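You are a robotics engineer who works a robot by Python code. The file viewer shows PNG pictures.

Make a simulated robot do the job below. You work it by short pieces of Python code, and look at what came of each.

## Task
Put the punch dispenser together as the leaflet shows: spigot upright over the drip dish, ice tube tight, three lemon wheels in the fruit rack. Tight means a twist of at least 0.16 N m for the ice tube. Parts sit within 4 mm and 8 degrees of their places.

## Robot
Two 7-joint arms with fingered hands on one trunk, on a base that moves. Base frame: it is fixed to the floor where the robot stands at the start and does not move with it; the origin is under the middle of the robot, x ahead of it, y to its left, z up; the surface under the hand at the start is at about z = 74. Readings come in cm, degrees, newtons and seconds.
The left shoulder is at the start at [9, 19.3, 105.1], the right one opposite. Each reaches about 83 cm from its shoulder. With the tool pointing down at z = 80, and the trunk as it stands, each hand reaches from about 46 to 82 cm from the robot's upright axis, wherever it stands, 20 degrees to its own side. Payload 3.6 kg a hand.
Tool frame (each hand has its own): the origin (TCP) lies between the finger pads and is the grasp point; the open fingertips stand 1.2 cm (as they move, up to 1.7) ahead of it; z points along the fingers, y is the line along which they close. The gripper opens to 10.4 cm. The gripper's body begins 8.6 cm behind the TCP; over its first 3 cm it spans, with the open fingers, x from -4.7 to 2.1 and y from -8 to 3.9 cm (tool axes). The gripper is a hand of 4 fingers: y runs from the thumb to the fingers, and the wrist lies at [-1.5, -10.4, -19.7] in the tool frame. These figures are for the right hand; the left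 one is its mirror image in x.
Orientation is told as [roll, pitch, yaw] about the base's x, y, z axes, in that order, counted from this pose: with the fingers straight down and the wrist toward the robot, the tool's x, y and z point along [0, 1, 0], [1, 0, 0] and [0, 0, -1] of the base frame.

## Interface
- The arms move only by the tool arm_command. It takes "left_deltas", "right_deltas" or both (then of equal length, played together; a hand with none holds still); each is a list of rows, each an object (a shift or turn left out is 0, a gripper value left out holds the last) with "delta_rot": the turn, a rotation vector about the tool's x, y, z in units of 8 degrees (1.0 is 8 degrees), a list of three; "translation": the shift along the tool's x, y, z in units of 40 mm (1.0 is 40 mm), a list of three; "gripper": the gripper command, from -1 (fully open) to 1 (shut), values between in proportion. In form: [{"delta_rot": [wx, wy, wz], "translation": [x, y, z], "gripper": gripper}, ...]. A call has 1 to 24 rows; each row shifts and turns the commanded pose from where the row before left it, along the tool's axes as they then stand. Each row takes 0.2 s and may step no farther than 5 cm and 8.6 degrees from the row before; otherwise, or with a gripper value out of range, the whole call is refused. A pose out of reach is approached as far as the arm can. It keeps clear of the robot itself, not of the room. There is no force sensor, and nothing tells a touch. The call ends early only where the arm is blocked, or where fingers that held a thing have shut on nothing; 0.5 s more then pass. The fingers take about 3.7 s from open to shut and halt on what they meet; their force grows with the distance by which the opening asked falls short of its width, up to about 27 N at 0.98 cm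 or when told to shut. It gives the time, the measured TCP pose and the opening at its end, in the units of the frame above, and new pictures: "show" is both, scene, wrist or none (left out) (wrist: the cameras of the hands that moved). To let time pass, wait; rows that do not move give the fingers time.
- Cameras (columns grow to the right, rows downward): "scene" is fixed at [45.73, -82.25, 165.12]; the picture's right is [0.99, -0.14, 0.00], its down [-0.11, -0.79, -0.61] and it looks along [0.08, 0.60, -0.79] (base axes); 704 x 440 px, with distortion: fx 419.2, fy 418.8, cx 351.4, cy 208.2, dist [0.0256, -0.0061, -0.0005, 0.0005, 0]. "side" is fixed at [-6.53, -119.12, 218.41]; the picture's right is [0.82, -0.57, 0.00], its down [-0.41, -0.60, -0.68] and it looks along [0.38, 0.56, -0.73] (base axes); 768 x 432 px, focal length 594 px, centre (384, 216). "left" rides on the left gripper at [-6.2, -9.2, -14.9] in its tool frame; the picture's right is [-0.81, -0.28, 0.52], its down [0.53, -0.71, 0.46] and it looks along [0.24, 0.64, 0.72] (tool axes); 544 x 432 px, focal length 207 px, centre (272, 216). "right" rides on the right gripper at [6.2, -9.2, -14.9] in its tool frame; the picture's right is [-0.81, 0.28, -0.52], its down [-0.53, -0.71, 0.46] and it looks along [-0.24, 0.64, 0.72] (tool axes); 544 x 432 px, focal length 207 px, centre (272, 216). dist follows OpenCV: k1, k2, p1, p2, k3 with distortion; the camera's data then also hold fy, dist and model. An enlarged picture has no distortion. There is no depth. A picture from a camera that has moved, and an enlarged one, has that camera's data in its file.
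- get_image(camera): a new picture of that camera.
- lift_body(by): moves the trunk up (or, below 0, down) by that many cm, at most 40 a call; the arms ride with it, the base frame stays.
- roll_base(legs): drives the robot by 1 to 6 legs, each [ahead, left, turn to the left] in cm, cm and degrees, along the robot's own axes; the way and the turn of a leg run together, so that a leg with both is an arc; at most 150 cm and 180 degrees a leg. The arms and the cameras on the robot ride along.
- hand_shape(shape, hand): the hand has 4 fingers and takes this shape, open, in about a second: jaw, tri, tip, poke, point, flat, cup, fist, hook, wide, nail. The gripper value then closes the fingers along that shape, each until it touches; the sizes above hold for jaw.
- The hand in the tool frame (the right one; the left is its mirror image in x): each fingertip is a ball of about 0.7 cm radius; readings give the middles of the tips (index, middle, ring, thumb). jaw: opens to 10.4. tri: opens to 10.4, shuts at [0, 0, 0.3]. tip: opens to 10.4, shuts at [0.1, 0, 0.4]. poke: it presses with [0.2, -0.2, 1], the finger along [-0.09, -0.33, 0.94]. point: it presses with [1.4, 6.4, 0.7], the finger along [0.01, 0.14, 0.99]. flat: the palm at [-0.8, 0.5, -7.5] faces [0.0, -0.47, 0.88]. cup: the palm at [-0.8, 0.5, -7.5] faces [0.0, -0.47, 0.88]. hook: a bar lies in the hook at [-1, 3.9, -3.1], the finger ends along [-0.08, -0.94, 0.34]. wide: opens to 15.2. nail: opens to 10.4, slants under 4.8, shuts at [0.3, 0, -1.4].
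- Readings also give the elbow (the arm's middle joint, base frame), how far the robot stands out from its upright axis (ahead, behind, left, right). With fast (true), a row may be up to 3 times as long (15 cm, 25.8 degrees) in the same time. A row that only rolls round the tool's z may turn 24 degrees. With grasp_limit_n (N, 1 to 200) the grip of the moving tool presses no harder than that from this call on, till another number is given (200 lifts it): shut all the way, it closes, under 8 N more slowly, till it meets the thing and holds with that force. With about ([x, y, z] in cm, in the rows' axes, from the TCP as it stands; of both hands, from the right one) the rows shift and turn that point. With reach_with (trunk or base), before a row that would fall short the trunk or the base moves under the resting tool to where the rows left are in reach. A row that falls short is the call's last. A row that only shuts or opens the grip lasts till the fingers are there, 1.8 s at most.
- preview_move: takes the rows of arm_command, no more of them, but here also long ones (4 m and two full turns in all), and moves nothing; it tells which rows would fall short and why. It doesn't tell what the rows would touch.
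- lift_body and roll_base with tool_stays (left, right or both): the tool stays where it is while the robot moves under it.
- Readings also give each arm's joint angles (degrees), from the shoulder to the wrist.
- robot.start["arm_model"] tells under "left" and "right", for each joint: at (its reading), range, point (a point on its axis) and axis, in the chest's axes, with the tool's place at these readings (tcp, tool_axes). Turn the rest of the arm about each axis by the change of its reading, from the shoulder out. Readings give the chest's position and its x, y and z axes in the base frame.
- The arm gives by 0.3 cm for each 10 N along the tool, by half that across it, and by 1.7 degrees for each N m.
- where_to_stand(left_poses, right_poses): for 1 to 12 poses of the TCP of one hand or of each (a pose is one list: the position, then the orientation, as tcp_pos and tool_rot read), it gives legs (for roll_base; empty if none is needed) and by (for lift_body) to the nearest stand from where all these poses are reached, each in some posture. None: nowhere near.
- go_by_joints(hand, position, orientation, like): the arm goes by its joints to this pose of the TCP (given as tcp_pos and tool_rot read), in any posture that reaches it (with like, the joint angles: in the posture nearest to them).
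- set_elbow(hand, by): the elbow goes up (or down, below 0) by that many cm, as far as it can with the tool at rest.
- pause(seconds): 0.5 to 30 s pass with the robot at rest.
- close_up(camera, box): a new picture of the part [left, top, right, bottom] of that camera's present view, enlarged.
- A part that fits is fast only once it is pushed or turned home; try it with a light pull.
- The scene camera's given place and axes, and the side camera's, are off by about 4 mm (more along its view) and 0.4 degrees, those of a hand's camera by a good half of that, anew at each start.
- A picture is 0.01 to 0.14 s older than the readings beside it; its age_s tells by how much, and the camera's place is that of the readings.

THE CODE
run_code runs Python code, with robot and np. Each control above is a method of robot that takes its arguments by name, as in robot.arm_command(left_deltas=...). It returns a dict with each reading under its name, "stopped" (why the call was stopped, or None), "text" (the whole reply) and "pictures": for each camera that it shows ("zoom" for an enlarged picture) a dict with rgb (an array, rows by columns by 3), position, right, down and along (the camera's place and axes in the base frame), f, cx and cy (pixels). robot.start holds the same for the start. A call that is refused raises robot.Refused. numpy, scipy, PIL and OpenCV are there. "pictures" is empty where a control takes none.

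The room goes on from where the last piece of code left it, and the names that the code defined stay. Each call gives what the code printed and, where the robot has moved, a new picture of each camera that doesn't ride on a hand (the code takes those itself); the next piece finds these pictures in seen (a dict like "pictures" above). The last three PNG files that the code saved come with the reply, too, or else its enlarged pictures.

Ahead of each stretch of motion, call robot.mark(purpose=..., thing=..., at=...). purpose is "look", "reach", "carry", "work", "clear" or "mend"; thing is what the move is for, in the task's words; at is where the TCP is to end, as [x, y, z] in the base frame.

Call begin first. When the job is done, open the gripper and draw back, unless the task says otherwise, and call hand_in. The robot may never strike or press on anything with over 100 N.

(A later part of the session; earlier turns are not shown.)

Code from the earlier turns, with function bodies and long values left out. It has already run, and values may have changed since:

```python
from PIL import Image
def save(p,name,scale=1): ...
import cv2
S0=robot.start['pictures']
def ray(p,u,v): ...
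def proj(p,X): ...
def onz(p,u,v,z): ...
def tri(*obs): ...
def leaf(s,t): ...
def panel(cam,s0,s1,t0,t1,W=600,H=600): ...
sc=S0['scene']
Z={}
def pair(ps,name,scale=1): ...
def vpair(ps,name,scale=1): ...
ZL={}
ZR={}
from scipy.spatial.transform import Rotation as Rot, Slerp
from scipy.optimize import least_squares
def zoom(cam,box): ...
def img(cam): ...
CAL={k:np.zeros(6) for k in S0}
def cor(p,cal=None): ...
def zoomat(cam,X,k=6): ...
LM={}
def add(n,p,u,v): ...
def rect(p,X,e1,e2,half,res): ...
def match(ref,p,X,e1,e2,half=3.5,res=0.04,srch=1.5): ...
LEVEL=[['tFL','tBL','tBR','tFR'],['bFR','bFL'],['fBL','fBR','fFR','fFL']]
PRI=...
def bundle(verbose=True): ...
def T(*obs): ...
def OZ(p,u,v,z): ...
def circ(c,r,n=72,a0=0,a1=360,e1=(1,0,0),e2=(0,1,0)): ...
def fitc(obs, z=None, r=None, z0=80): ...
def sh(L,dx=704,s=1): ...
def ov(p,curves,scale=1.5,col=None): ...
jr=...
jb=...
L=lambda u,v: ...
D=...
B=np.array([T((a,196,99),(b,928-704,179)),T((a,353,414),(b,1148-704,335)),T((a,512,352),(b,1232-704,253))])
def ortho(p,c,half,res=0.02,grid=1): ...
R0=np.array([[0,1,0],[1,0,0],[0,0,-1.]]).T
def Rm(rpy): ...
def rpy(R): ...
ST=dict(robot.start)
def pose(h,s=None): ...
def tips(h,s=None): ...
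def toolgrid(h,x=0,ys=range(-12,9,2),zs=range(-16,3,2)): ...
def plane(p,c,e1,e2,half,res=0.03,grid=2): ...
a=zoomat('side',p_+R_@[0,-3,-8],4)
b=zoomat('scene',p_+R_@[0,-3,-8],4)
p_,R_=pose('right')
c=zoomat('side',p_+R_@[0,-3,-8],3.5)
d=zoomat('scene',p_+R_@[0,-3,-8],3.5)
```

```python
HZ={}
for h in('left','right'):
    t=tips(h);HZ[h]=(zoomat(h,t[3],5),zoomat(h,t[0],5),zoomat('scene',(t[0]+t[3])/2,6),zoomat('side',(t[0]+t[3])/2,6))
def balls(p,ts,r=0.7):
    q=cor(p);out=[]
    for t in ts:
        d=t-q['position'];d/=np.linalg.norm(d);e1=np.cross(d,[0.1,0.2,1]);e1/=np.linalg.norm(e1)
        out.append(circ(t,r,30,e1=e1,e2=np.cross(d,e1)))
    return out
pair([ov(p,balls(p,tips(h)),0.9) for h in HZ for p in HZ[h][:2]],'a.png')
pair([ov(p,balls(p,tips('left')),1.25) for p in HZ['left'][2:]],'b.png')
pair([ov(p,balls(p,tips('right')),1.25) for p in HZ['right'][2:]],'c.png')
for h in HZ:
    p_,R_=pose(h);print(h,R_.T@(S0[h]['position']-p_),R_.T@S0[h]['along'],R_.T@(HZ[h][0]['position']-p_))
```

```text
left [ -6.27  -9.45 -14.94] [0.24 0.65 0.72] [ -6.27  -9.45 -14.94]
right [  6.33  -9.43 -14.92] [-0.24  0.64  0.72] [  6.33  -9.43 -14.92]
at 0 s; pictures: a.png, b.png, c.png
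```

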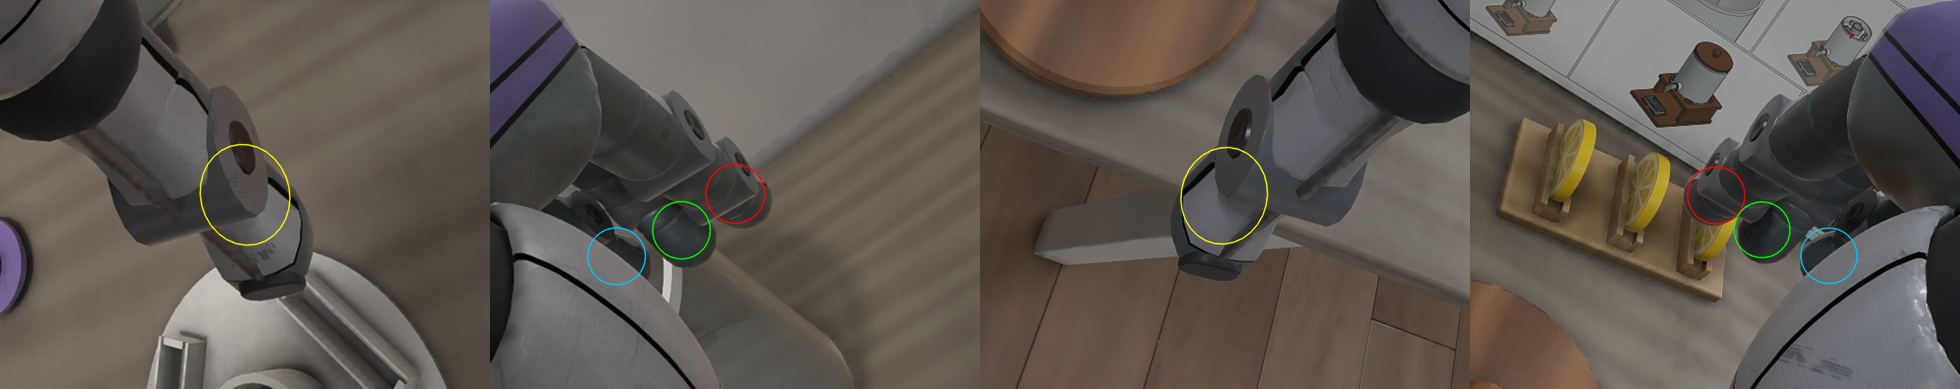

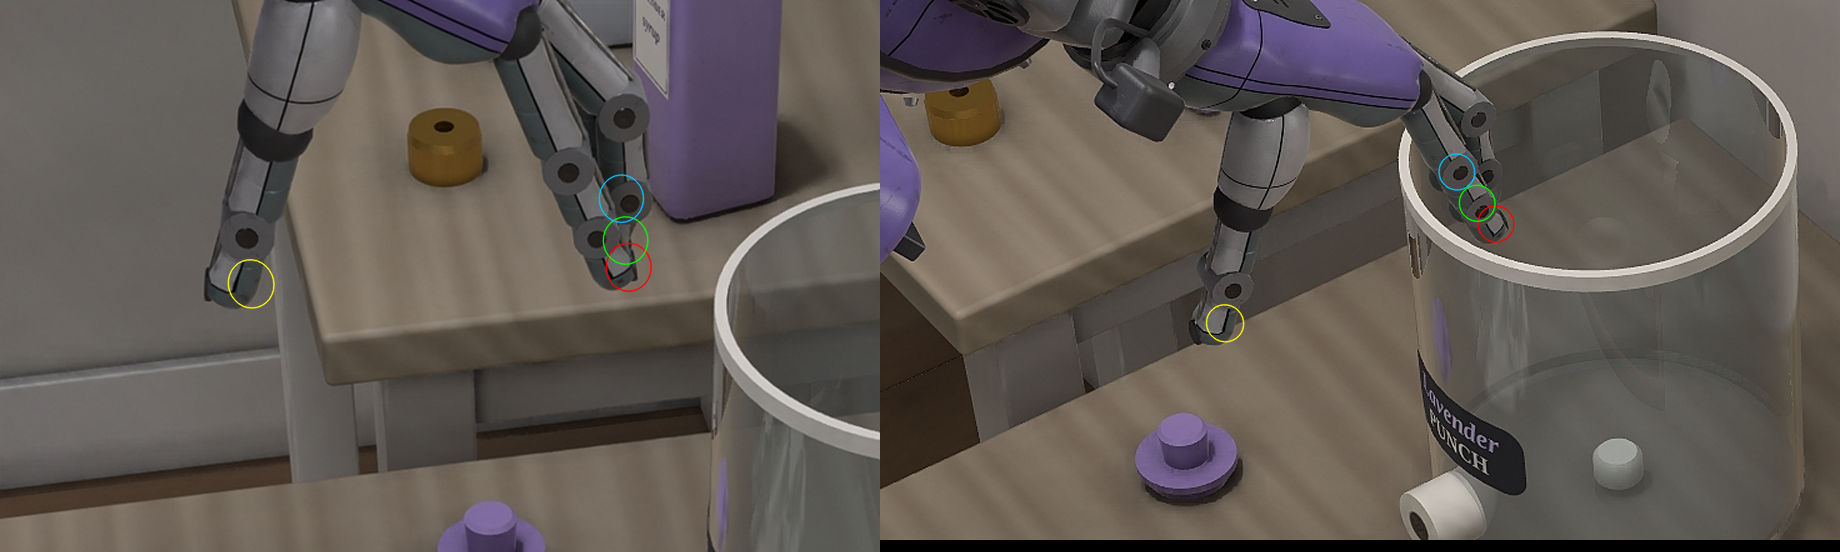

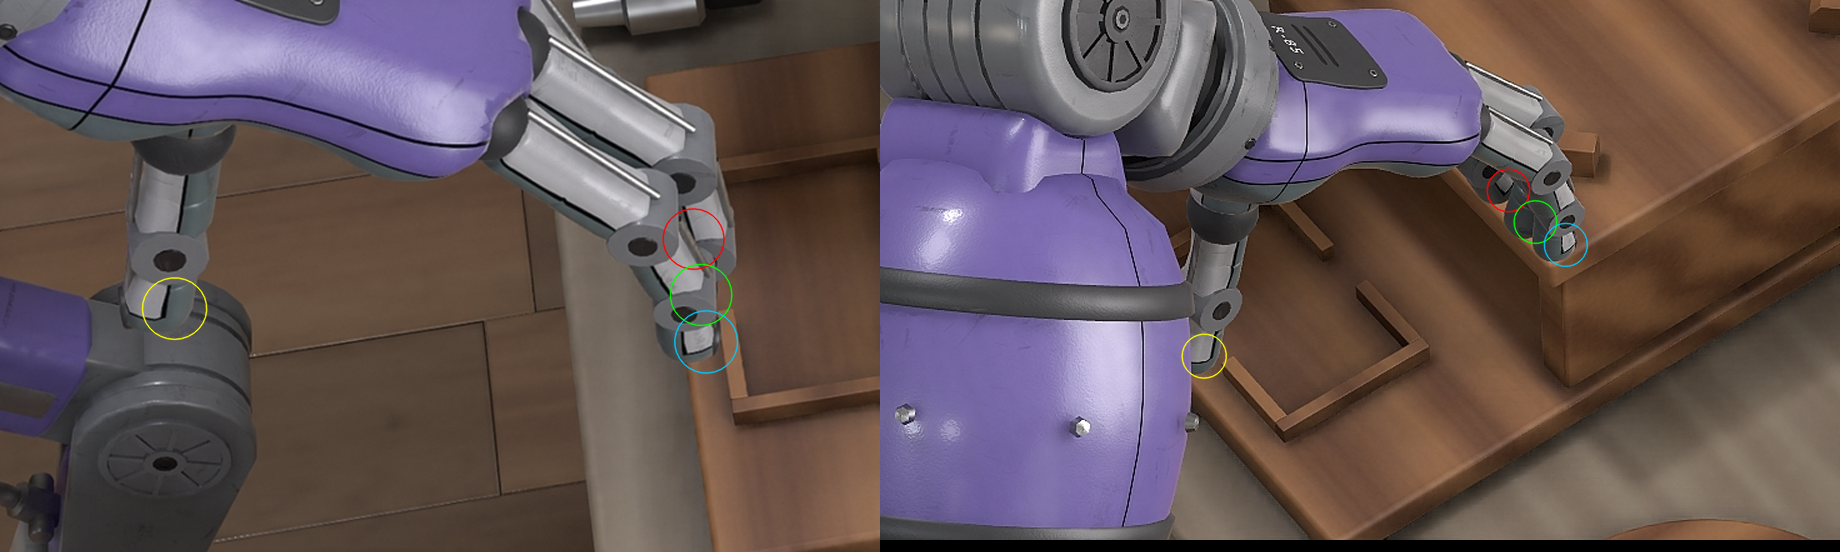

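```python
KP=[]
tl,tr=tips('left'),tips('right')
KP+=[(HZ['left'][2],235/1.25,285/1.25,tl[3]),(HZ['left'][2],613/1.25,268/1.25,tl[0]),(HZ['left'][3],333/1.25,326/1.25,tl[3]),(HZ['left'][3],610/1.25,225/1.25,tl[0])]
KP+=[(HZ['right'][2],159/1.25,303/1.25,tr[3]),(HZ['right'][2],688/1.25,335/1.25,tr[2]),(HZ['right'][3],320/1.25,355/1.25,tr[3]),(HZ['right'][3],678/1.25,243/1.25,tr[2])]
KP+=[(HZ['left'][1],254/.9,198/.9,tl[0]),(HZ['left'][1],196/.9,236/.9,tl[1]),(HZ['right'][1],243/.9,196/.9,tr[0]),(HZ['right'][1],291/.9,231/.9,tr[1])]
PRI['left']=PRI['right']=[.3,.3,.35,.25,.25,.25]
def bundle(verbose=True):
    names=[n for n in LM if len(LM[n])>1];cams=list(CAL)
    x0=np.r_[np.concatenate([CAL[c] for c in cams]),np.concatenate([tri(*[(cor(p),u,v) for p,u,v in LM[n]])[0] for n in names])]
    def un(x):
        return {c:x[6*i:6*i+6] for i,c in enumerate(cams)},dict(zip(names,x[6*len(cams):].reshape(-1,3)))
    def f(x):
        cal,P=un(x);r=[cal[c]/np.array(PRI[c]) for c in cams];cache={}
        def res(p,u,v,X,s):
            if id(p) not in cache: cache[id(p)]=cor(p,cal)
            q=cache[id(p)]
            r.append((proj(q,X)[0]-[u,v])/p['f']*((X-q['position'])@q['along'])/s)
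        for n in names:
            for p,u,v in LM[n]: res(p,u,v,P[n],0.05 if n[0]=='p' else 0.08)
        for p,u,v,X in KP: res(p,u,v,X,0.12)
        for L in LEVEL:
            zz=np.array([P[n][2] for n in L]);r.append((zz-zz.mean())/0.02)
        return np.concatenate(r)
    s=least_squares(f,x0,loss='soft_l1',f_scale=2)
    cal,P=un(s.x);CAL.update(cal)
    print(s.cost,CAL)
    if verbose:
        for n in names:
            if n[0]!='p': print(n,P[n],np.array(tri(*[(cor(p),u,v) for p,u,v in LM[n]])[1]))
    return P
P=bundle()
AM=robot.start['arm_model']
def fk(h,q):
    m=AM[h];R=np.eye(3);t=np.zeros(3);pts=[];ax=[]
    for i in range(7):
        a=np.array(m['axis'][i]);a=a/np.linalg.norm(a);c=np.array(m['point'][i])
        pts.append(R@c+t);ax.append(R@a)
        Ri=cv2.Rodrigues(a*np.radians(q[i]-m['at'][i]))[0]
        t=t+R@(c-Ri@c);R=R@Ri
    return R@np.array(m['tcp'])+t,R@np.array(m['tool_axes']).T,np.array(pts),np.array(ax)
def chest(s=None):
    s=s or ST;return np.array(s['chest position']),np.array(s['chest axes']).T
for h in AM:
    cp,cR=chest();p_,R_,pts,ax=fk(h,ST[h+'_joint angles']);print(cp+cR@p_,rpy(cR@R_),cp+pts@cR.T)
def wts(l=None,r=None):
    kw={}
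    if l: kw['left_poses']=[[float(a) for a in x] for x in l]
    if r: kw['right_poses']=[[float(a) for a in x] for x in r]
    print(robot.where_to_stand(**kw)['text'])
wts(r=[[83,-11.5,76,0,0,-18],[44,-12.3,78,0,0,4]])
wts(l=[[83,-11.5,76,0,0,-18],[44,-12.3,78,0,0,4]])
wts(l=[[73,31,92,0,0,-90],[61,-2.5,106,0,0,-90]],r=[[73,13,92,0,0,90],[61,-20,106,0,0,90]])
wts(r=[[57,-60,89,0,0,0],[61,-11,122,0,0,0],[61,-11,100,0,0,0]])
```

```text
20.12145266529753 {'scene': array([0.35, 0.43, 0.04, 0.14, 0.19, 0.06]), 'right': array([ 0.06, -0.08, -0.19, -0.07,  0.04,  0.16]), 'left': array([-0.11, -0.1 ,  0.57,  0.14, -0.06, -0.08]), 'side': array([ 0.06, -0.03, -0.46, -0.07,  0.19, -0.02])}
tFL [50.19 -0.88 84.99] [0.13 0.2  0.07 0.03]
tBL [71.53  0.51 85.  ] [0.01 0.02 0.05 0.04]
tBR [ 72.92 -21.57  84.99] [0.03 0.08 0.05 0.1 ]
tFR [ 51.56 -22.9   84.99] [0.06 0.09 0.04]
bFR [ 40.74 -23.5   75.81] [0.07 0.05 0.03]
bFL [39.24 -1.62 75.81] [0.04 0.02 0.04]
fBL [48.07 -6.47 76.82] [0.02 0.02 0.02]
fBR [ 48.63 -17.58  76.82] [0.02 0.03 0.08 0.09]
fFR [ 41.64 -18.04  76.82] [0.06 0.06]
fFL [40.88 -6.93 76.82] [0.02 0.02]
stud [73.58 22.32 76.4 ] [0.07 0.04 0.04]
hole [62.64 22.05 77.58] [0.02 0.02]
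rackc [44.44 20.33 78.47] [0.05 0.04 0.06]
[ 52.18   4.75 109.28] [ 0.02 -0.01  0.04] [[  8.95  12.51 105.16]
 [  8.95  19.31 105.16]
 [ 17.43  22.98 106.67]
 [ 37.85  29.32 111.98]
 [ 40.93  22.4  117.98]
 [ 41.74   6.24 129.01]
 [ 45.05   6.24 124.61]]
[ 36.2  -35.8  107.88] [-0.03  0.05  0.09] [[  8.95 -12.41 105.16]
 [  8.95 -19.21 105.16]
 [  8.98 -28.57 104.9 ]
 [ 10.76 -50.46 106.64]
 [ 16.23 -47.92 114.2 ]
 [ 25.77 -37.3  127.62]
 [ 29.08 -37.29 123.22]]
legs: [[30.0, 7.5, 0.0]]
by: 20.0
legs: [[15.0, 0.0, 0.0], [0.0, 0.0, -30.0]]
by: 0.0
legs: [[22.5, 7.5, 0.0]]
by: 0.0
legs: [[15.0, 0.0, 0.0]]
by: 0.0
at 0 s; pictures: scene, side
```

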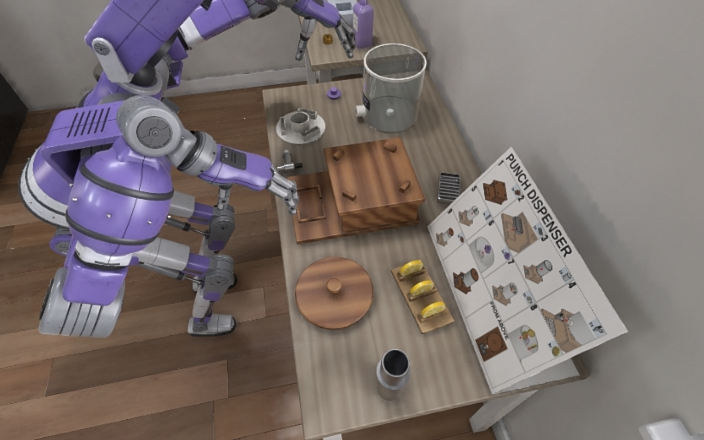

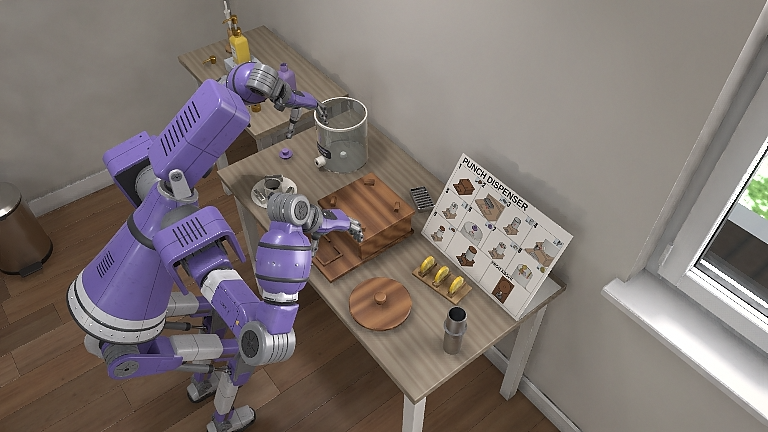

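```python
def rowsto(p0,Ra,p1,Rb):
    return {'translation':[float(a) for a in Ra.T@(np.array(p1)-p0)/4],'delta_rot':[float(a) for a in np.degrees(Rot.from_matrix(Ra.T@Rb).as_rotvec())/8]}
p_,R_=pose('right')
for tgt in [[60,-20,100],[83.5,-11.4,76],[61,-11,122],[61,-11,100],[45,-12,78],[50,-19,135]]:
    r=robot.preview_move(right_deltas=[rowsto(p_,R_,tgt,Rm([0,0,0]))]);print(tgt,r['text'],list(r.keys()),'\n')
print('table edge',OZ(sc,263,89,74.2),OZ(sc,303,428,74.2),OZ(sc,585,370,74.2),OZ(sc,430,75,74.2))
a=zoom('side',[40,130,330,432]);b=zoom('scene',[0,60,300,350])
pair([a,b],'a.png',1.3)
```

```text
[60, -20, 100] every row is in reach
right fingertips at the last pose, as now bent (base frame): [[65.7, -19.4, 99.7], [65.8, -21.1, 99.6], [65.8, -22.8, 100.0], [54.0, -20.0, 99.8]] ['stopped', 'text', 'every row is in reach', 'right fingertips at the last pose, as now bent (base frame)', 'pictures'] 

[83.5, -11.4, 76] right hand would fall short: row 1 (row 1: joint 2 at its end (1 is at the shoulder); short by 15.2 cm and 0.0 degrees; the last pose is in reach with the trunk moved by -20.0 cm; with reach_with the robot looks for a place from which the rows are in reach)
right fingertips at the last pose, as now bent (base frame): [[89.2, -10.8, 75.7], [89.3, -12.5, 75.6], [89.3, -14.2, 76.0], [77.5, -11.4, 75.8]] ['stopped', 'text', 'right hand would fall short', 'right fingertips at the last pose, as now bent (base frame)', 'pictures'] 

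[61, -11, 122] right hand would fall short: row 1 (row 1: joint 2 at its end (1 is at the shoulder); short by 6.1 cm and 0.0 degrees; another posture of the arm reaches the last pose; with reach_with the robot looks for a place from which the rows are in reach)
right fingertips at the last pose, as now bent (base frame): [[66.7, -10.4, 121.7], [66.8, -12.1, 121.6], [66.8, -13.8, 122.0], [55.0, -11.0, 121.8]] ['stopped', 'text', 'right hand would fall short', 'right fingertips at the last pose, as now bent (base frame)', 'pictures'] 

[61, -11, 100] every row is in reach
right fingertips at the last pose, as now bent (base frame): [[66.7, -10.4, 99.7], [66.8, -12.1, 99.6], [66.8, -13.8, 100.0], [55.0, -11.0, 99.8]] ['stopped', 'text', 'every row is in reach', 'right fingertips at the last pose, as now bent (base frame)', 'pictures'] 

[45, -12, 78] right hand would fall short: row 1 (row 1: joint 4 at its end (1 is at the shoulder); short by 22.1 cm and 0.0 degrees; another posture of the arm reaches the last pose; with reach_with the robot looks for a place from which the rows are in reach)
right fingertips at the last pose, as now bent (base frame): [[50.7, -11.4, 77.7], [50.8, -13.1, 77.6], [50.8, -14.8, 78.0], [39.0, -12.0, 77.8]] ['stopped', 'text', 'right hand would fall short', 'right fingertips at the last pose, as now bent (base frame)', 'pictures'] 

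[50, -19, 135] right hand would fall short: row 1 (row 1: joint 2 at its end (1 is at the shoulder); short by 4.6 cm and 0.0 degrees; the last pose is in reach with the trunk moved by 5.0 cm; with reach_with the robot looks for a place from which the rows are in reach)
right fingertips at the last pose, as now bent (base frame): [[55.7, -18.4, 134.7], [55.8, -20.1, 134.6], [55.8, -21.8, 135.0], [44.0, -19.0, 134.8]] ['stopped', 'text', 'right hand would fall short', 'right fingertips at the last pose, as now bent (base frame)', 'pictures'] 

table edge [32.77 42.22 74.2 ] [ 39.16 -65.56  74.2 ] [ 98.26 -62.66  74.2 ] [92.26 42.17 74.2 ]
at 0 s; pictures: scene, side, a.png
```

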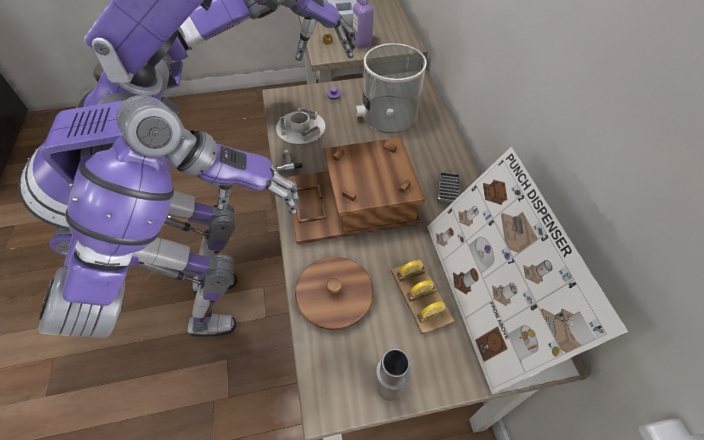

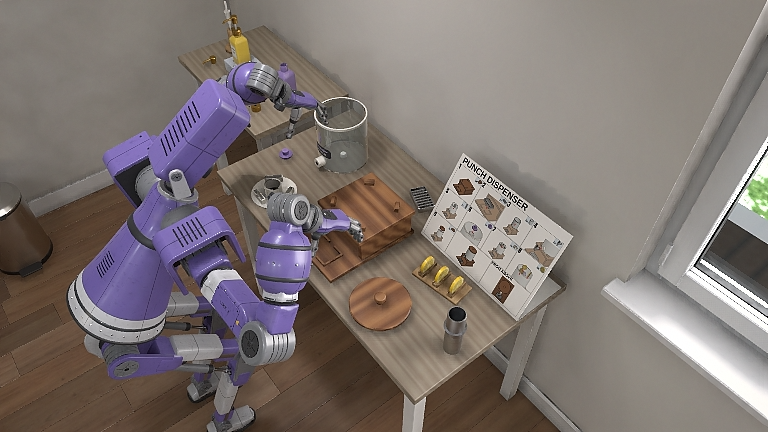

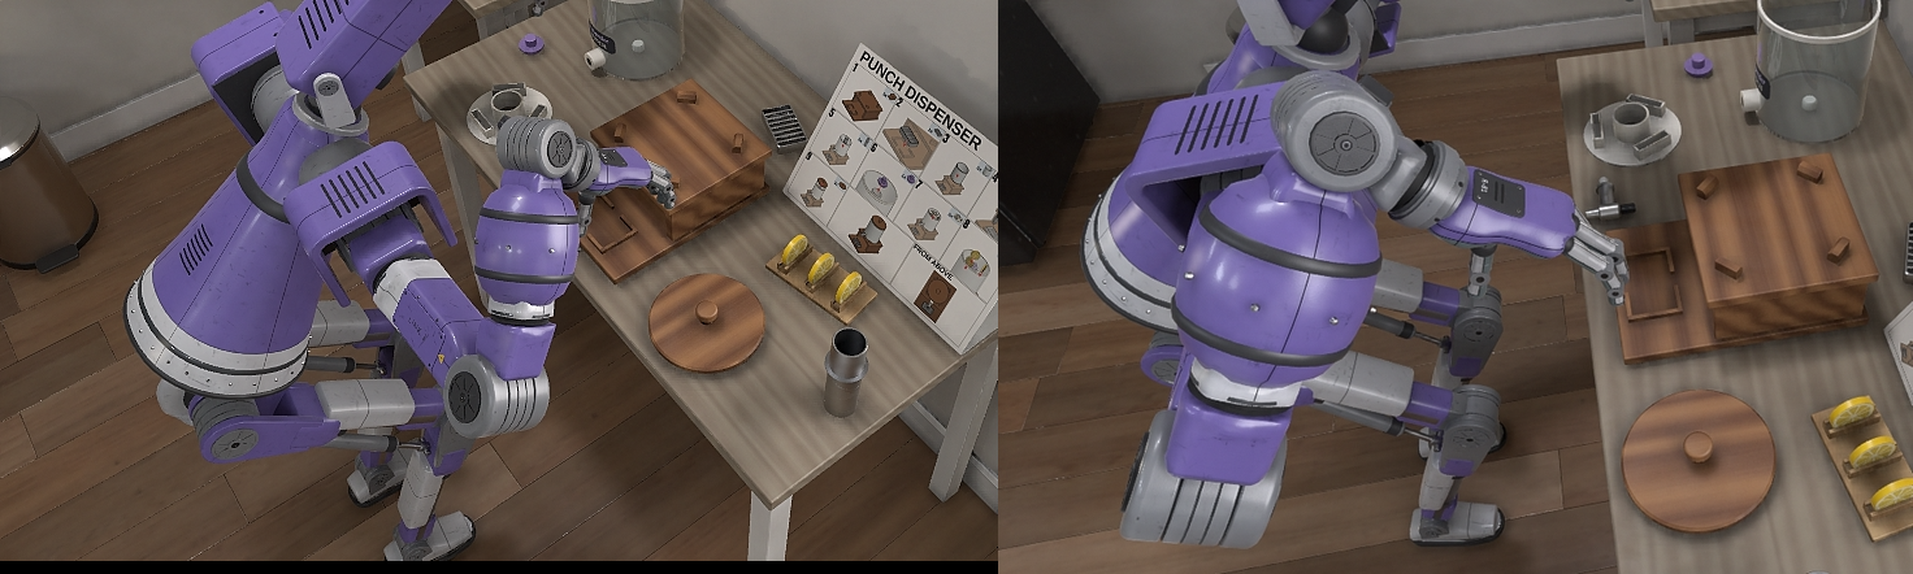

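```python
def measure():
    M={}
    a,b=Z['dish'];c=ZL['dish'];L=lambda u,v:((u-816)/1.5,v/1.5)
    M['dish']=np.array([T((a,298,139),(b,1018-704,153),(c,*L(1108,414))),T((a,421,141),(b,1117-704,144),(c,*L(1077,290))),T((b,1171-704,263),(c,*L(1390,170))),T((a,288,296),(b,1070-704,283),(c,*L(1434,302)))]).mean(0)
    M['jar']=fitc([(Z['jar'][0],[(239,98),(358,26),(499,106),(380,180),(290,37),(450,46)]),(Z['jar'][1],sh([(978,117),(1092,47),(1201,112),(1087,185)]))],z0=95)
    M['tube']=fitc([(Z['tube'][0],[(293,160),(364,90),(443,170),(371,242)]),(Z['tube'][1],sh([(1056,120),(1103,78),(1159,123),(1112,165)]))],z0=90)
    M['knob']=T((Z['lid'][0],351,189),(Z['lid'][1],1086-704,179))
    M['cap']=T((Z['cap'][0],345,194),(Z['cap'][1],1084-704,186))
    return M
M=measure();print(M)
def rectc(c,l,w,yaw):
    R=Rot.from_euler('z',yaw,degrees=True).as_matrix()
    return np.array(c)+np.array([[l,w,0],[-l,w,0],[-l,-w,0],[l,-w,0],[l,w,0]])/2@R.T
def ik(h,p,R,cp,cR,q0,it=60,elb=None):
    q=np.array(q0,float);rg=np.array(AM[h]['range']);pt=cR.T@(np.array(p,float)-cp);Rt=cR.T@R
    for _ in range(it):
        x,Rx,pts,ax=fk(h,q)
        e=np.r_[(pt-x)/30,cv2.Rodrigues(Rt@Rx.T)[0].ravel()]
        if np.linalg.norm(e)<1e-3: break
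        J=np.vstack([np.cross(ax,x-pts).T/30,ax.T])
        dq=np.degrees(J.T@np.linalg.solve(J@J.T+1e-3*np.eye(6),e))
        lock=((q<=rg[:,0])&(dq<0))|((q>=rg[:,1])&(dq>0))
        if lock.any():
            J[:,lock]=0;dq=np.degrees(J.T@np.linalg.solve(J@J.T+1e-3*np.eye(6),e))
        q=np.clip(q+dq*min(1,20/max(abs(dq).max(),1e-9)),rg[:,0],rg[:,1])
    return q,np.linalg.norm(e),cp+pts@cR.T
def postures(h,p,R,cp,cR,n=40,show=4):
    rg=np.array(AM[h]['range']);rs=np.random.RandomState(0);out=[]
    for i in range(n):
        q0=rg.mean(1)+(rs.rand(7)-.5)*(rg[:,1]-rg[:,0])*0.8;q0[5]=-abs(q0[5]);q0[1]=min(q0[1],70)
        q,e,pts=ik(h,p,R,cp,cR,q0)
        if e<2e-3 and q[5]<0: out.append((np.minimum(q-rg[:,0],rg[:,1]-q).min(),q,pts))
    out.sort(key=lambda o:-o[0])
    print(h,np.array(p),rpy(R).round(0),len(out))
    for m,q,pts in out[:show]: print('   margin %.0f'%m,q.round(0),'elbow',pts[3].round(0),'wrist',pts[5].round(0))
    return out
cp,cR=chest();cp2=cp+[16,-1,0]
postures('left',[83.5,-11.4,76],Rm([0,0,-18]),cp2,cR)
postures('left',[44.8,-12.2,78],Rm([0,0,3.6]),cp2,cR)
postures('left',[44.8,-12.2,90],Rm([0,0,3.6]),cp2,cR)
for X in([73.6,22.3,92.5],[61.5,-11.2,106]):
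    postures('left',np.array(X)+[0,8.8,0],Rm([0,0,-90]),cp2,cR)
    postures('right',np.array(X)-[0,8.8,0],Rm([0,0,90]),cp2,cR)
pair([ov(p,[rectc(M['dish'],5.7,9.8,-18.2)],1) for p in (*Z['dish'],ZL['dish'])],'a.png')
SC=np.mean([P[n] for n in LEVEL[0]],0);print(SC)
pair([ortho(p,SC,12,0.04,2) for p in (Z['stand'][0],ZL['stand'],ZR['stand'])],'b.png')
pair([ortho(p,[44.8,-12.2,76.8],7,0.023,1) for p in (Z['stand'][0],ZL['stand'],ZR['stand'])],'c.png')
```

```text
[82.37 -6.01 76.75] [0.29 0.4  0.15]
[87.92 -7.62 76.5 ] [0.41 0.31 0.25]
[ 84.76 -17.07  76.33] [0.08 0.08]
[ 79.35 -15.22  76.37] [0.11 0.11 0.04]
circle [73.68 22.47 94.32  9.05] rms 0.093
circle [ 57.08 -60.58  90.2    2.19] rms 0.012
[ 48.42 -38.19  78.58] [0.02 0.02]
[56.77 34.78 77.44] [0.02 0.02]
{'dish': array([ 83.6 , -11.48,  76.49]), 'jar': array([73.68, 22.47, 94.32,  9.05]), 'tube': array([ 57.08, -60.58,  90.2 ,   2.19]), 'knob': array([ 48.42, -38.19,  78.58]), 'cap': array([56.77, 34.78, 77.44])}
left [ 83.5 -11.4  76. ] [  0.   0. -18.] 23
   margin 23 [114.  -0. -89.  55.  54. -57.  47.] elbow [56. 15. 99.] wrist [74. -7. 96.]
   margin 23 [110.  -0. -82.  55.  48. -59.  44.] elbow [55. 15. 98.] wrist [74. -7. 96.]
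   margin 20 [103.  -3. -66.  55.  36. -65.  37.] elbow [54. 14. 94.] wrist [74. -7. 96.]
   margin 20 [102.  -3. -65.  55.  35. -65.  37.] elbow [54. 14. 94.] wrist [74. -7. 96.]
left [ 44.8 -12.2  78. ] [0. 0. 4.] 21
   margin 8 [ 127.  -14. -106.  127.   60. -107.  145.] elbow [ 55.   8. 105.] wrist [ 34. -11.  98.]
   margin 7 [ 126.  -14. -106.  127.   60. -108.  145.] elbow [ 55.   8. 105.] wrist [ 34. -11.  98.]
   margin 3 [ 121.  -13. -104.  127.   57. -112.  142.] elbow [ 55.   9. 102.] wrist [ 34. -11.  98.]
   margin 3 [ 121.  -13. -104.  127.   57. -112.  142.] elbow [ 55.   9. 102.] wrist [ 34. -11.  98.]
left [ 44.8 -12.2  90. ] [0. 0. 4.] 4
   margin 13 [ 150.  -10.  -89.  128.   84. -101.  141.] elbow [ 52.  10. 118.] wrist [ 34. -11. 110.]
   margin 13 [ 149.  -10.  -89.  128.   84. -102.  141.] elbow [ 52.  10. 117.] wrist [ 34. -11. 110.]
   margin 5 [ 142.  -11.  -86.  128.   80. -110.  140.] elbow [ 54.  10. 114.] wrist [ 34. -11. 110.]
   margin 1 [ 138.  -11.  -85.  128.   78. -114.  139.] elbow [ 54.   9. 112.] wrist [ 34. -11. 110.]
left [73.6 31.1 92.5] [  0.   0. -90.] 21
   margin 19 [129.  51. -81.  56. 122. -96. -80.] elbow [ 47.  41. 107.] wrist [ 75.  42. 112.]
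   margin 18 [-41. 129.  77.  56. 135. -90. -84.] elbow [ 46.  41. 110.] wrist [ 75.  42. 112.]
   margin 13 [ 120.   49.  -62.   56.  111. -102.  -77.] elbow [ 47.  40. 104.] wrist [ 75.  42. 112.]
   margin 12 [ 119.   49.  -60.   56.  110. -103.  -77.] elbow [ 47.  40. 104.] wrist [ 75.  42. 112.]
right [73.6 13.5 92.5] [ 0.  0. 90.] 17
   margin 23 [122.  -0. -67.  56.  95. -77. -36.] elbow [ 56. -17. 104.] wrist [ 75.   3. 112.]
   margin 20 [117.  -3. -56.  56.  85. -83. -36.] elbow [ 56. -16. 102.] wrist [ 75.   3. 112.]
   margin 20 [117.  -3. -55.  56.  84. -84. -36.] elbow [ 56. -16. 102.] wrist [ 75.   3. 112.]
   margin 19 [115.  -4. -51.  56.  80. -86. -36.] elbow [ 56. -16. 101.] wrist [ 75.   3. 112.]
left [ 61.5  -2.4 106. ] [  0.   0. -90.] 12
   margin 22 [126.  24. -51.  96. 105. -93. -12.] elbow [ 54.  29. 108.] wrist [ 63.   8. 126.]
   margin 19 [124.  22. -47.  96. 103. -96. -11.] elbow [ 55.  28. 106.] wrist [ 63.   8. 126.]
   margin 12 [ 119.   17.  -39.   96.   96. -103.  -10.] elbow [ 55.  25. 104.] wrist [ 63.   8. 126.]
   margin 11 [ 118.   16.  -39.   96.   96. -104.  -10.] elbow [ 55.  25. 104.] wrist [ 63.   8. 126.]
right [ 61.5 -20.  106. ] [ 0.  0. 90.] 16
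   margin 21 [-12. 122.  70.  96. 143. -81. -51.] elbow [ 39. -45. 117.] wrist [ 63. -30. 126.]
   margin 20 [-46. 123. 118.  96. 126. -95. -37.] elbow [ 44. -45. 109.] wrist [ 63. -30. 126.]
   margin 17 [ -5. 124.  60.  96. 147. -78. -55.] elbow [ 39. -45. 119.] wrist [ 63. -30. 126.]
   margin 12 [  2. 127.  50.  96. 152. -76. -59.] elbow [ 38. -44. 121.] wrist [ 63. -30. 126.]
[ 61.55 -11.21  84.99]
at 0 s; pictures: b.png, c.png
```

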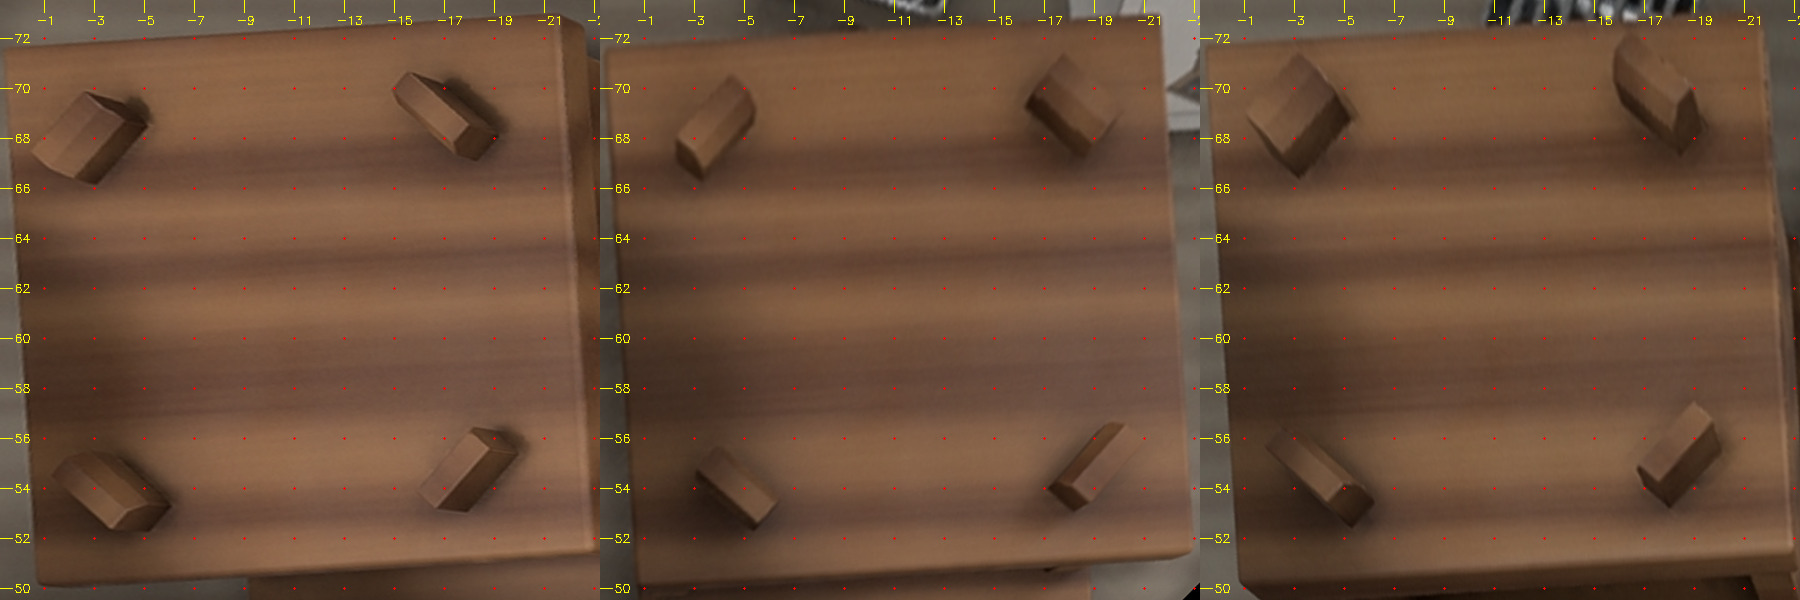

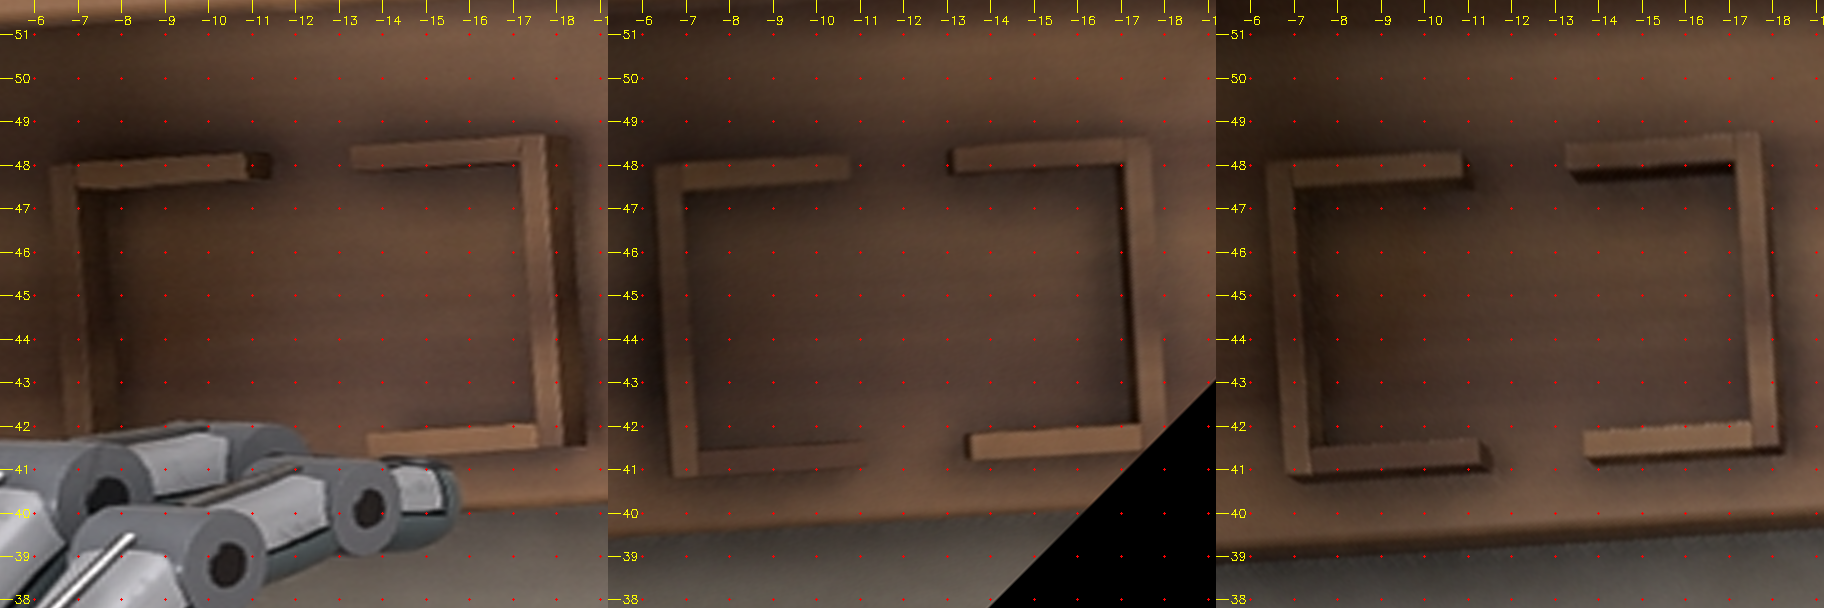

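```python
def G(gap): return float(np.clip(1-gap/5.2,-1,1))
CMD={h:pose(h) for h in('left','right')}
def asR(r): return r if np.shape(r)==(3,3) else Rm(r)
def dense(start,wps,blend=4.0):
    """start=(p,R); wps=[(p,R[,blend])]; returns fine samples with rounded corners"""
    Ps=[np.array(start[0],float)]+[np.array(w[0],float) for w in wps];Rs=[start[1]]+[asR(w[1]) for w in wps]
    bl=[0]+[(w[2] if len(w)>2 else blend) for w in wps]
    def mix(a,b,t): return a[0]+(b[0]-a[0])*t, a[1]@Rot.from_rotvec(Rot.from_matrix(a[1].T@b[1]).as_rotvec()*t).as_matrix()
    W=list(zip(Ps,Rs));out=[W[0]];cur=W[0]
    for i in range(1,len(W)):
        if i<len(W)-1 and bl[i]>0:
            la=max(np.linalg.norm(Ps[i]-Ps[i-1]),1e-6);lb=max(np.linalg.norm(Ps[i+1]-Ps[i]),1e-6)
            a=mix(W[i],W[i-1],min(.5,bl[i]/la));b=mix(W[i],W[i+1],min(.5,bl[i]/lb))
            out+=[mix(cur,a,t) for t in np.linspace(0,1,21)[1:]]
            out+=[mix(mix(a,W[i],t),mix(W[i],b,t),t) for t in np.linspace(0,1,21)[1:]];cur=b
        else:
            out+=[mix(cur,W[i],t) for t in np.linspace(0,1,21)[1:]];cur=W[i]
    return out,mix
def plen(d,v,w):
    return np.r_[0,np.cumsum([max(np.linalg.norm(b[0]-a[0])/v,np.degrees(Rot.from_matrix(a[1].T@b[1]).magnitude())/w,1e-9) for a,b in zip(d,d[1:])])]
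def profile(L):
    n=1
    while True:
        wv=np.minimum(1,np.minimum(np.arange(n)+1,n-np.arange(n))/2.5)
        if wv.sum()>=L: return np.cumsum(wv)/wv.sum()
        n+=1
def plan(paths,v=3.5,w=7.8,starts=None):
    starts=starts or CMD;D={h:dense(starts[h],paths[h]) for h in paths};S={h:plen(D[h][0],v,w) for h in paths}
    fr=profile(max(s[-1] for s in S.values()));out={}
    for h in paths:
        d,mix=D[h];s=S[h];o=[]
        for f in fr:
            i=min(np.searchsorted(s,f*s[-1]),len(s)-1);i=max(i,1);o.append(mix(d[i-1],d[i],(f*s[-1]-s[i-1])/(s[i]-s[i-1])))
        out[h]=o
    return out
def torows(start,poses,grip=None):
    rows=[];a=start
    for b in poses: rows.append(rowsto(a[0],a[1],b[0],b[1]));a=b
    if grip is not None:
        for k,g in (grip.items() if isinstance(grip,dict) else [(0,grip)]): rows[min(k,len(rows)-1)]['gripper']=float(g)
    return rows
def prev(paths,starts=None,k=3):
    pl=plan(paths,starts=starts);st=starts or CMD
    n=len(next(iter(pl.values())));idx=sorted(set(np.linspace(0,n-1,min(24,n)).round().astype(int)))
    r=robot.preview_move(**{h+'_deltas':torows(st[h],[pl[h][i] for i in idx]) for h in pl})
    print(n,'rows:',[l for l in r['text'].split('\n') if 'fingertips' not in l]);return pl
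def status(hs=('left','right')):
    for h in hs:
        print(h,ST[h+'_tcp_pos'],ST[h+'_tool_rot'],'cmd',CMD[h][0],rpy(CMD[h][1]),'gap',ST[h+'_finger_gap'],'\n   q',ST[h+'_joint angles'],'elbow',ST[h+'_elbow'],'\n   tips',ST[h+'_fingertips'])
def upd(r):
    ST.update({k:v for k,v in r.items() if k!='pictures'})
    if r['stopped']: print('STOPPED:',r['stopped'])
    ex=[k for k in r if k not in robot.start]
    if ex: print('extra:',{k:r[k] for k in ex})
    return r
def sync(hs=('left','right')):
    for h in hs: CMD[h]=pose(h)
def run(pl,grip=None,quiet=False,**kw):
    grip=grip or {};rows={h:torows(CMD[h],pl[h],grip.get(h)) for h in pl};n=len(next(iter(rows.values())))
    nc=-(-n//24);cuts=np.linspace(0,n,nc+1).round().astype(int)
    for a,b in zip(cuts,cuts[1:]):
        r=upd(robot.arm_command(**{h+'_deltas':rows[h][a:b] for h in rows},**kw))
        if r['stopped']:
            print(r['text']);sync(pl.keys());raise RuntimeError('stopped')
        for h in pl: CMD[h]=pl[h][b-1]
    if not quiet: status(pl.keys())
def go(paths,grip=None,v=3.5,w=7.8,quiet=False,**kw): run(plan(paths,v,w),grip,quiet,**kw)
def grip(gs,n=1,quiet=False,**kw):
    upd(robot.arm_command(**{h+'_deltas':[{'gripper':float(g)}]*n for h,g in gs.items()},**kw))
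    if not quiet: status(gs.keys())
def mark(p,t,at): robot.mark(purpose=p,thing=t,at=[round(float(a),1) for a in at])
def simq(h,poses,cp=None,cR=None,q=None,every=3):
    if cp is None: cp,cR=chest()
    q=np.array(ST[h+'_joint angles'] if q is None else q)
    for i,(p,R) in enumerate(poses):
        q,e,pts=ik(h,p,R,cp,cR,q)
        if i%every==0 or i==len(poses)-1: print(i,p.round(0),q.round(0),'elb',pts[3].round(0),'wr',pts[5].round(0),'FAIL' if e>3e-3 else '')
    return q
for b in([11,-4,0],[10,-8,0],[12,0,0],[15,-1,0]):
    b=np.array(b);print(b)
    pl=prev({'left':[([83.6,-11.5,90]-b,[0,0,-18]),([83.6,-11.5,76]-b,[0,0,-18],0),([83.6,-11.5,90]-b,[0,0,-18]),([44.8,-12.3,90]-b,[0,0,3.6]),([44.8,-12.3,77.8]-b,[0,0,3.6])]})
simq('left',pl['left'])
```

```text
[11 -4  0]
32 rows: ['every row is in reach']
[10 -8  0]
32 rows: ['every row is in reach']
[12  0  0]
33 rows: ['every row is in reach']
[15 -1  0]
32 rows: ["left hand would fall short: row 22, 23, 24 (row 22: the arm would meet the robot's body; short by 2.8 cm and 0.0 degrees; another posture of the arm reaches the last pose; with reach_with the robot looks for a place from which the rows are in reach)"]
0 [ 53.   4. 108.] [ 134.   22.  -57.  100.   67. -113.   65.] elb [ 38.  29. 111.] wr [ 43.   6. 128.] 
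3 [ 58.  -1. 102.] [ 128.   17.  -63.   91.   59. -101.   58.] elb [ 39.  26. 108.] wr [ 48.   2. 122.] 
6 [64. -6. 95.] [124.   8. -68.  75.  54. -86.  48.] elb [ 40.  21. 105.] wr [ 54.  -2. 115.] 
9 [ 69. -10.  87.] [118.  -2. -71.  54.  51. -71.  37.] elb [ 40.  15. 102.] wr [ 59.  -6. 107.] 
12 [ 69. -10.  77.] [109.  -3. -76.  50.  46. -61.  39.] elb [39. 15. 97.] wr [59. -6. 97.] 
15 [ 69. -10.  85.] [117.  -2. -72.  54.  50. -69.  38.] elb [ 40.  15. 101.] wr [ 59.  -6. 105.] 
18 [ 61. -11.  90.] [119.   4. -72.  79.  49. -85.  55.] elb [ 40.  19. 102.] wr [ 51.  -7. 110.] 
21 [ 51. -11.  90.] [ 117.    6.  -73.  103.   47. -102.   77.] elb [ 40.  20. 101.] wr [ 41.  -8. 110.] 
24 [ 41. -11.  90.] [ 121.    1.  -78.  118.   55. -115.  102.] elb [ 40.  17. 103.] wr [ 30.  -9. 110.] 
27 [ 31. -11.  89.] [ 133.   -9.  -86.  127.   72. -115.  135.] elb [ 39.  11. 109.] wr [ 20. -10. 108.] 
30 [ 30. -11.  79.] [ 125.  -12. -103.  127.   60. -109.  141.] elb [ 39.  10. 105.] wr [ 19. -10.  99.] 
31 [ 30. -11.  78.] [ 124.  -12. -106.  126.   58. -108.  142.] elb [ 39.  10. 104.] wr [ 19. -10.  98.]
at 0 s; pictures: scene, side
```

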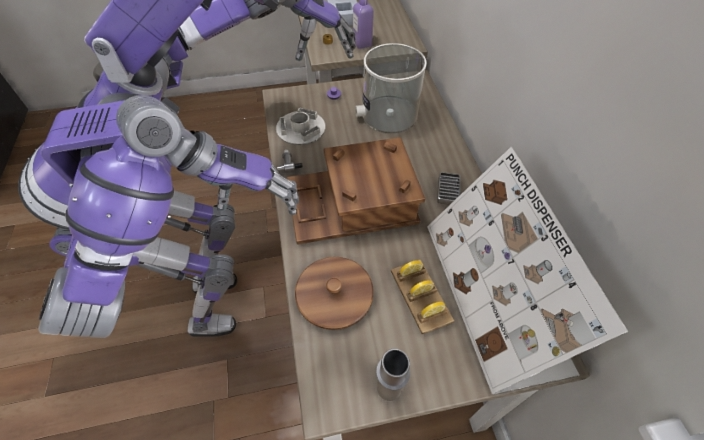

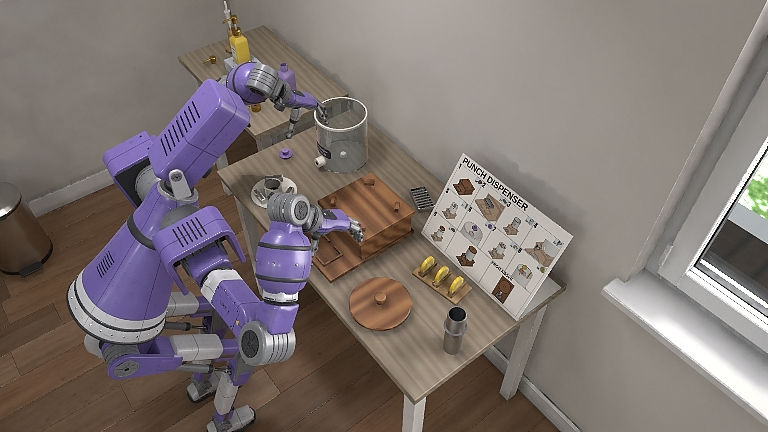

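```python
mark('reach','drip dish',[83.6,-11.5,76.1])
upd(robot.roll_base(legs=[[11.5,-4,0]]));print(ST['robot x, y, heading'],ST['chest position'])
upd(robot.hand_shape(shape='tri',hand='left'));sync();status()
pl=prev({'left':[([83.6,-11.5,92],[0,0,-18.2],6),([83.6,-11.5,81],[0,0,-18.2])]})
run(pl,{'left':G(8.2)})
z1=zoomat('left',M['dish'],3);z2=zoomat('scene',M['dish'],5);z3=zoomat('side',M['dish'],5)
pair([ov(p,[rectc(M['dish'],5.7,9.8,-18.2)]+balls(p,tips('left')),1) for p in (z1,z2,z3)],'a.png')
```

```text
[11.49, -4.03, 0.1] [18.95, -3.92, 106.19]
left [63.67, 0.72, 109.15] [-0.1, 0.1, 0.0] cmd [ 63.67   0.72 109.15] [-0.1  0.1  0. ] gap 10.2 
   q [135.4, 23.1, -56.1, 101.3, 68.0, -115.2, 65.8] elbow [49.42, 25.46, 111.7] 
   tips [[-0.79, 5.83, 0.38], [0.85, 5.83, 0.4], [2.57, -0.57, -5.22], [0.05, -5.99, 0.16]]
right [47.68, -39.91, 107.88] [0.0, 0.0, 0.0] cmd [ 47.68 -39.91 107.88] [0. 0. 0.] gap 10.38 
   q [41.3, 88.4, 47.8, 124.0, 98.5, -104.7, 34.0] elbow [22.11, -54.62, 106.55] 
   tips [[0.49, 5.82, 0.33], [-1.04, 5.89, 0.5], [-2.79, 5.96, 0.0], [0.01, -5.98, 0.27]]
13 rows: ['every row is in reach']
extra: {"left joints allow a turn about the tool's z of": [20.0, -30.0]}
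left [83.7, -11.48, 81.05] [0.2, 0.0, -18.6] cmd [ 83.6 -11.5  81. ] [  0.    0.  -18.2] gap 8.13 
   q [118.1, -2.7, -82.9, 40.9, 61.9, -56.3, 30.2] elbow [51.29, 10.98, 101.41] 
   tips [[-0.84, 4.67, 0.34], [0.96, 4.82, 0.33], [2.52, -0.68, -5.47], [-0.05, -4.98, 0.32]]
at 6 s; pictures: scene, side
```

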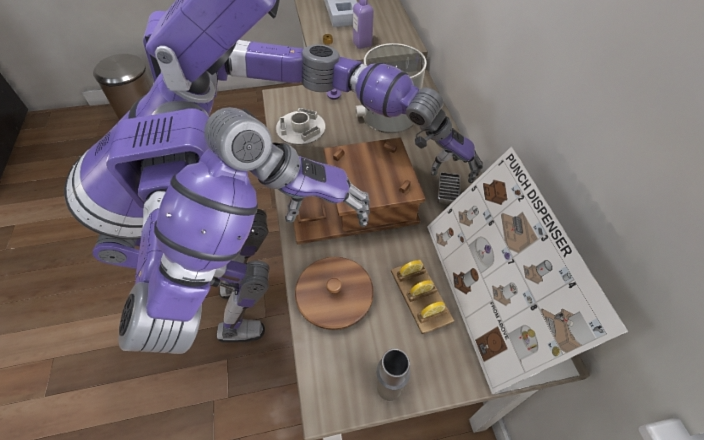

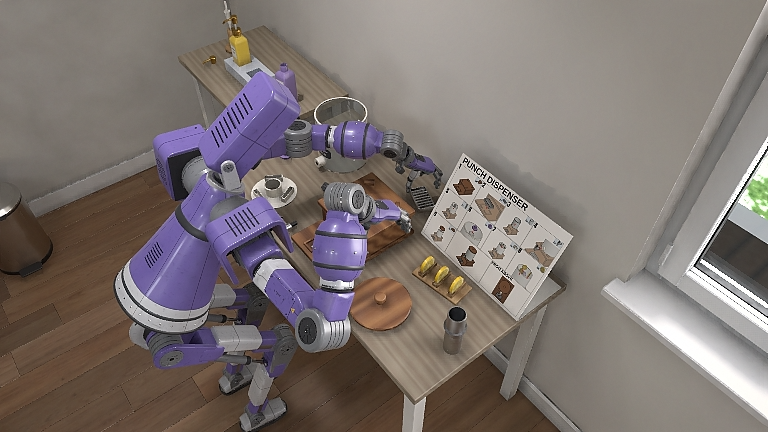

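```python
def save(p,name,scale=1):
    im=Image.fromarray(p['rgb'] if isinstance(p,dict) else p)
    scale=min(scale,1990/im.width,1990/im.height)
    if scale!=1: im=im.resize((int(im.width*scale),int(im.height*scale)),Image.LANCZOS)
    im.save(name)
pair([ov(p,[rectc(M['dish'],5.7,9.8,-18.2)]+balls(p,tips('left')),1.25) for p in (z2,z3)],'a.png')
pair([ov(p,[rectc(M['dish'],5.7,9.8,-18.2),rectc(M['dish']-[0,0,2.3],5.7,9.8,-18.2)]+balls(p,tips('left')),2) for p in (z1,)],'b.png')
```

```text
at 6 s; pictures: a.png, b.png
```

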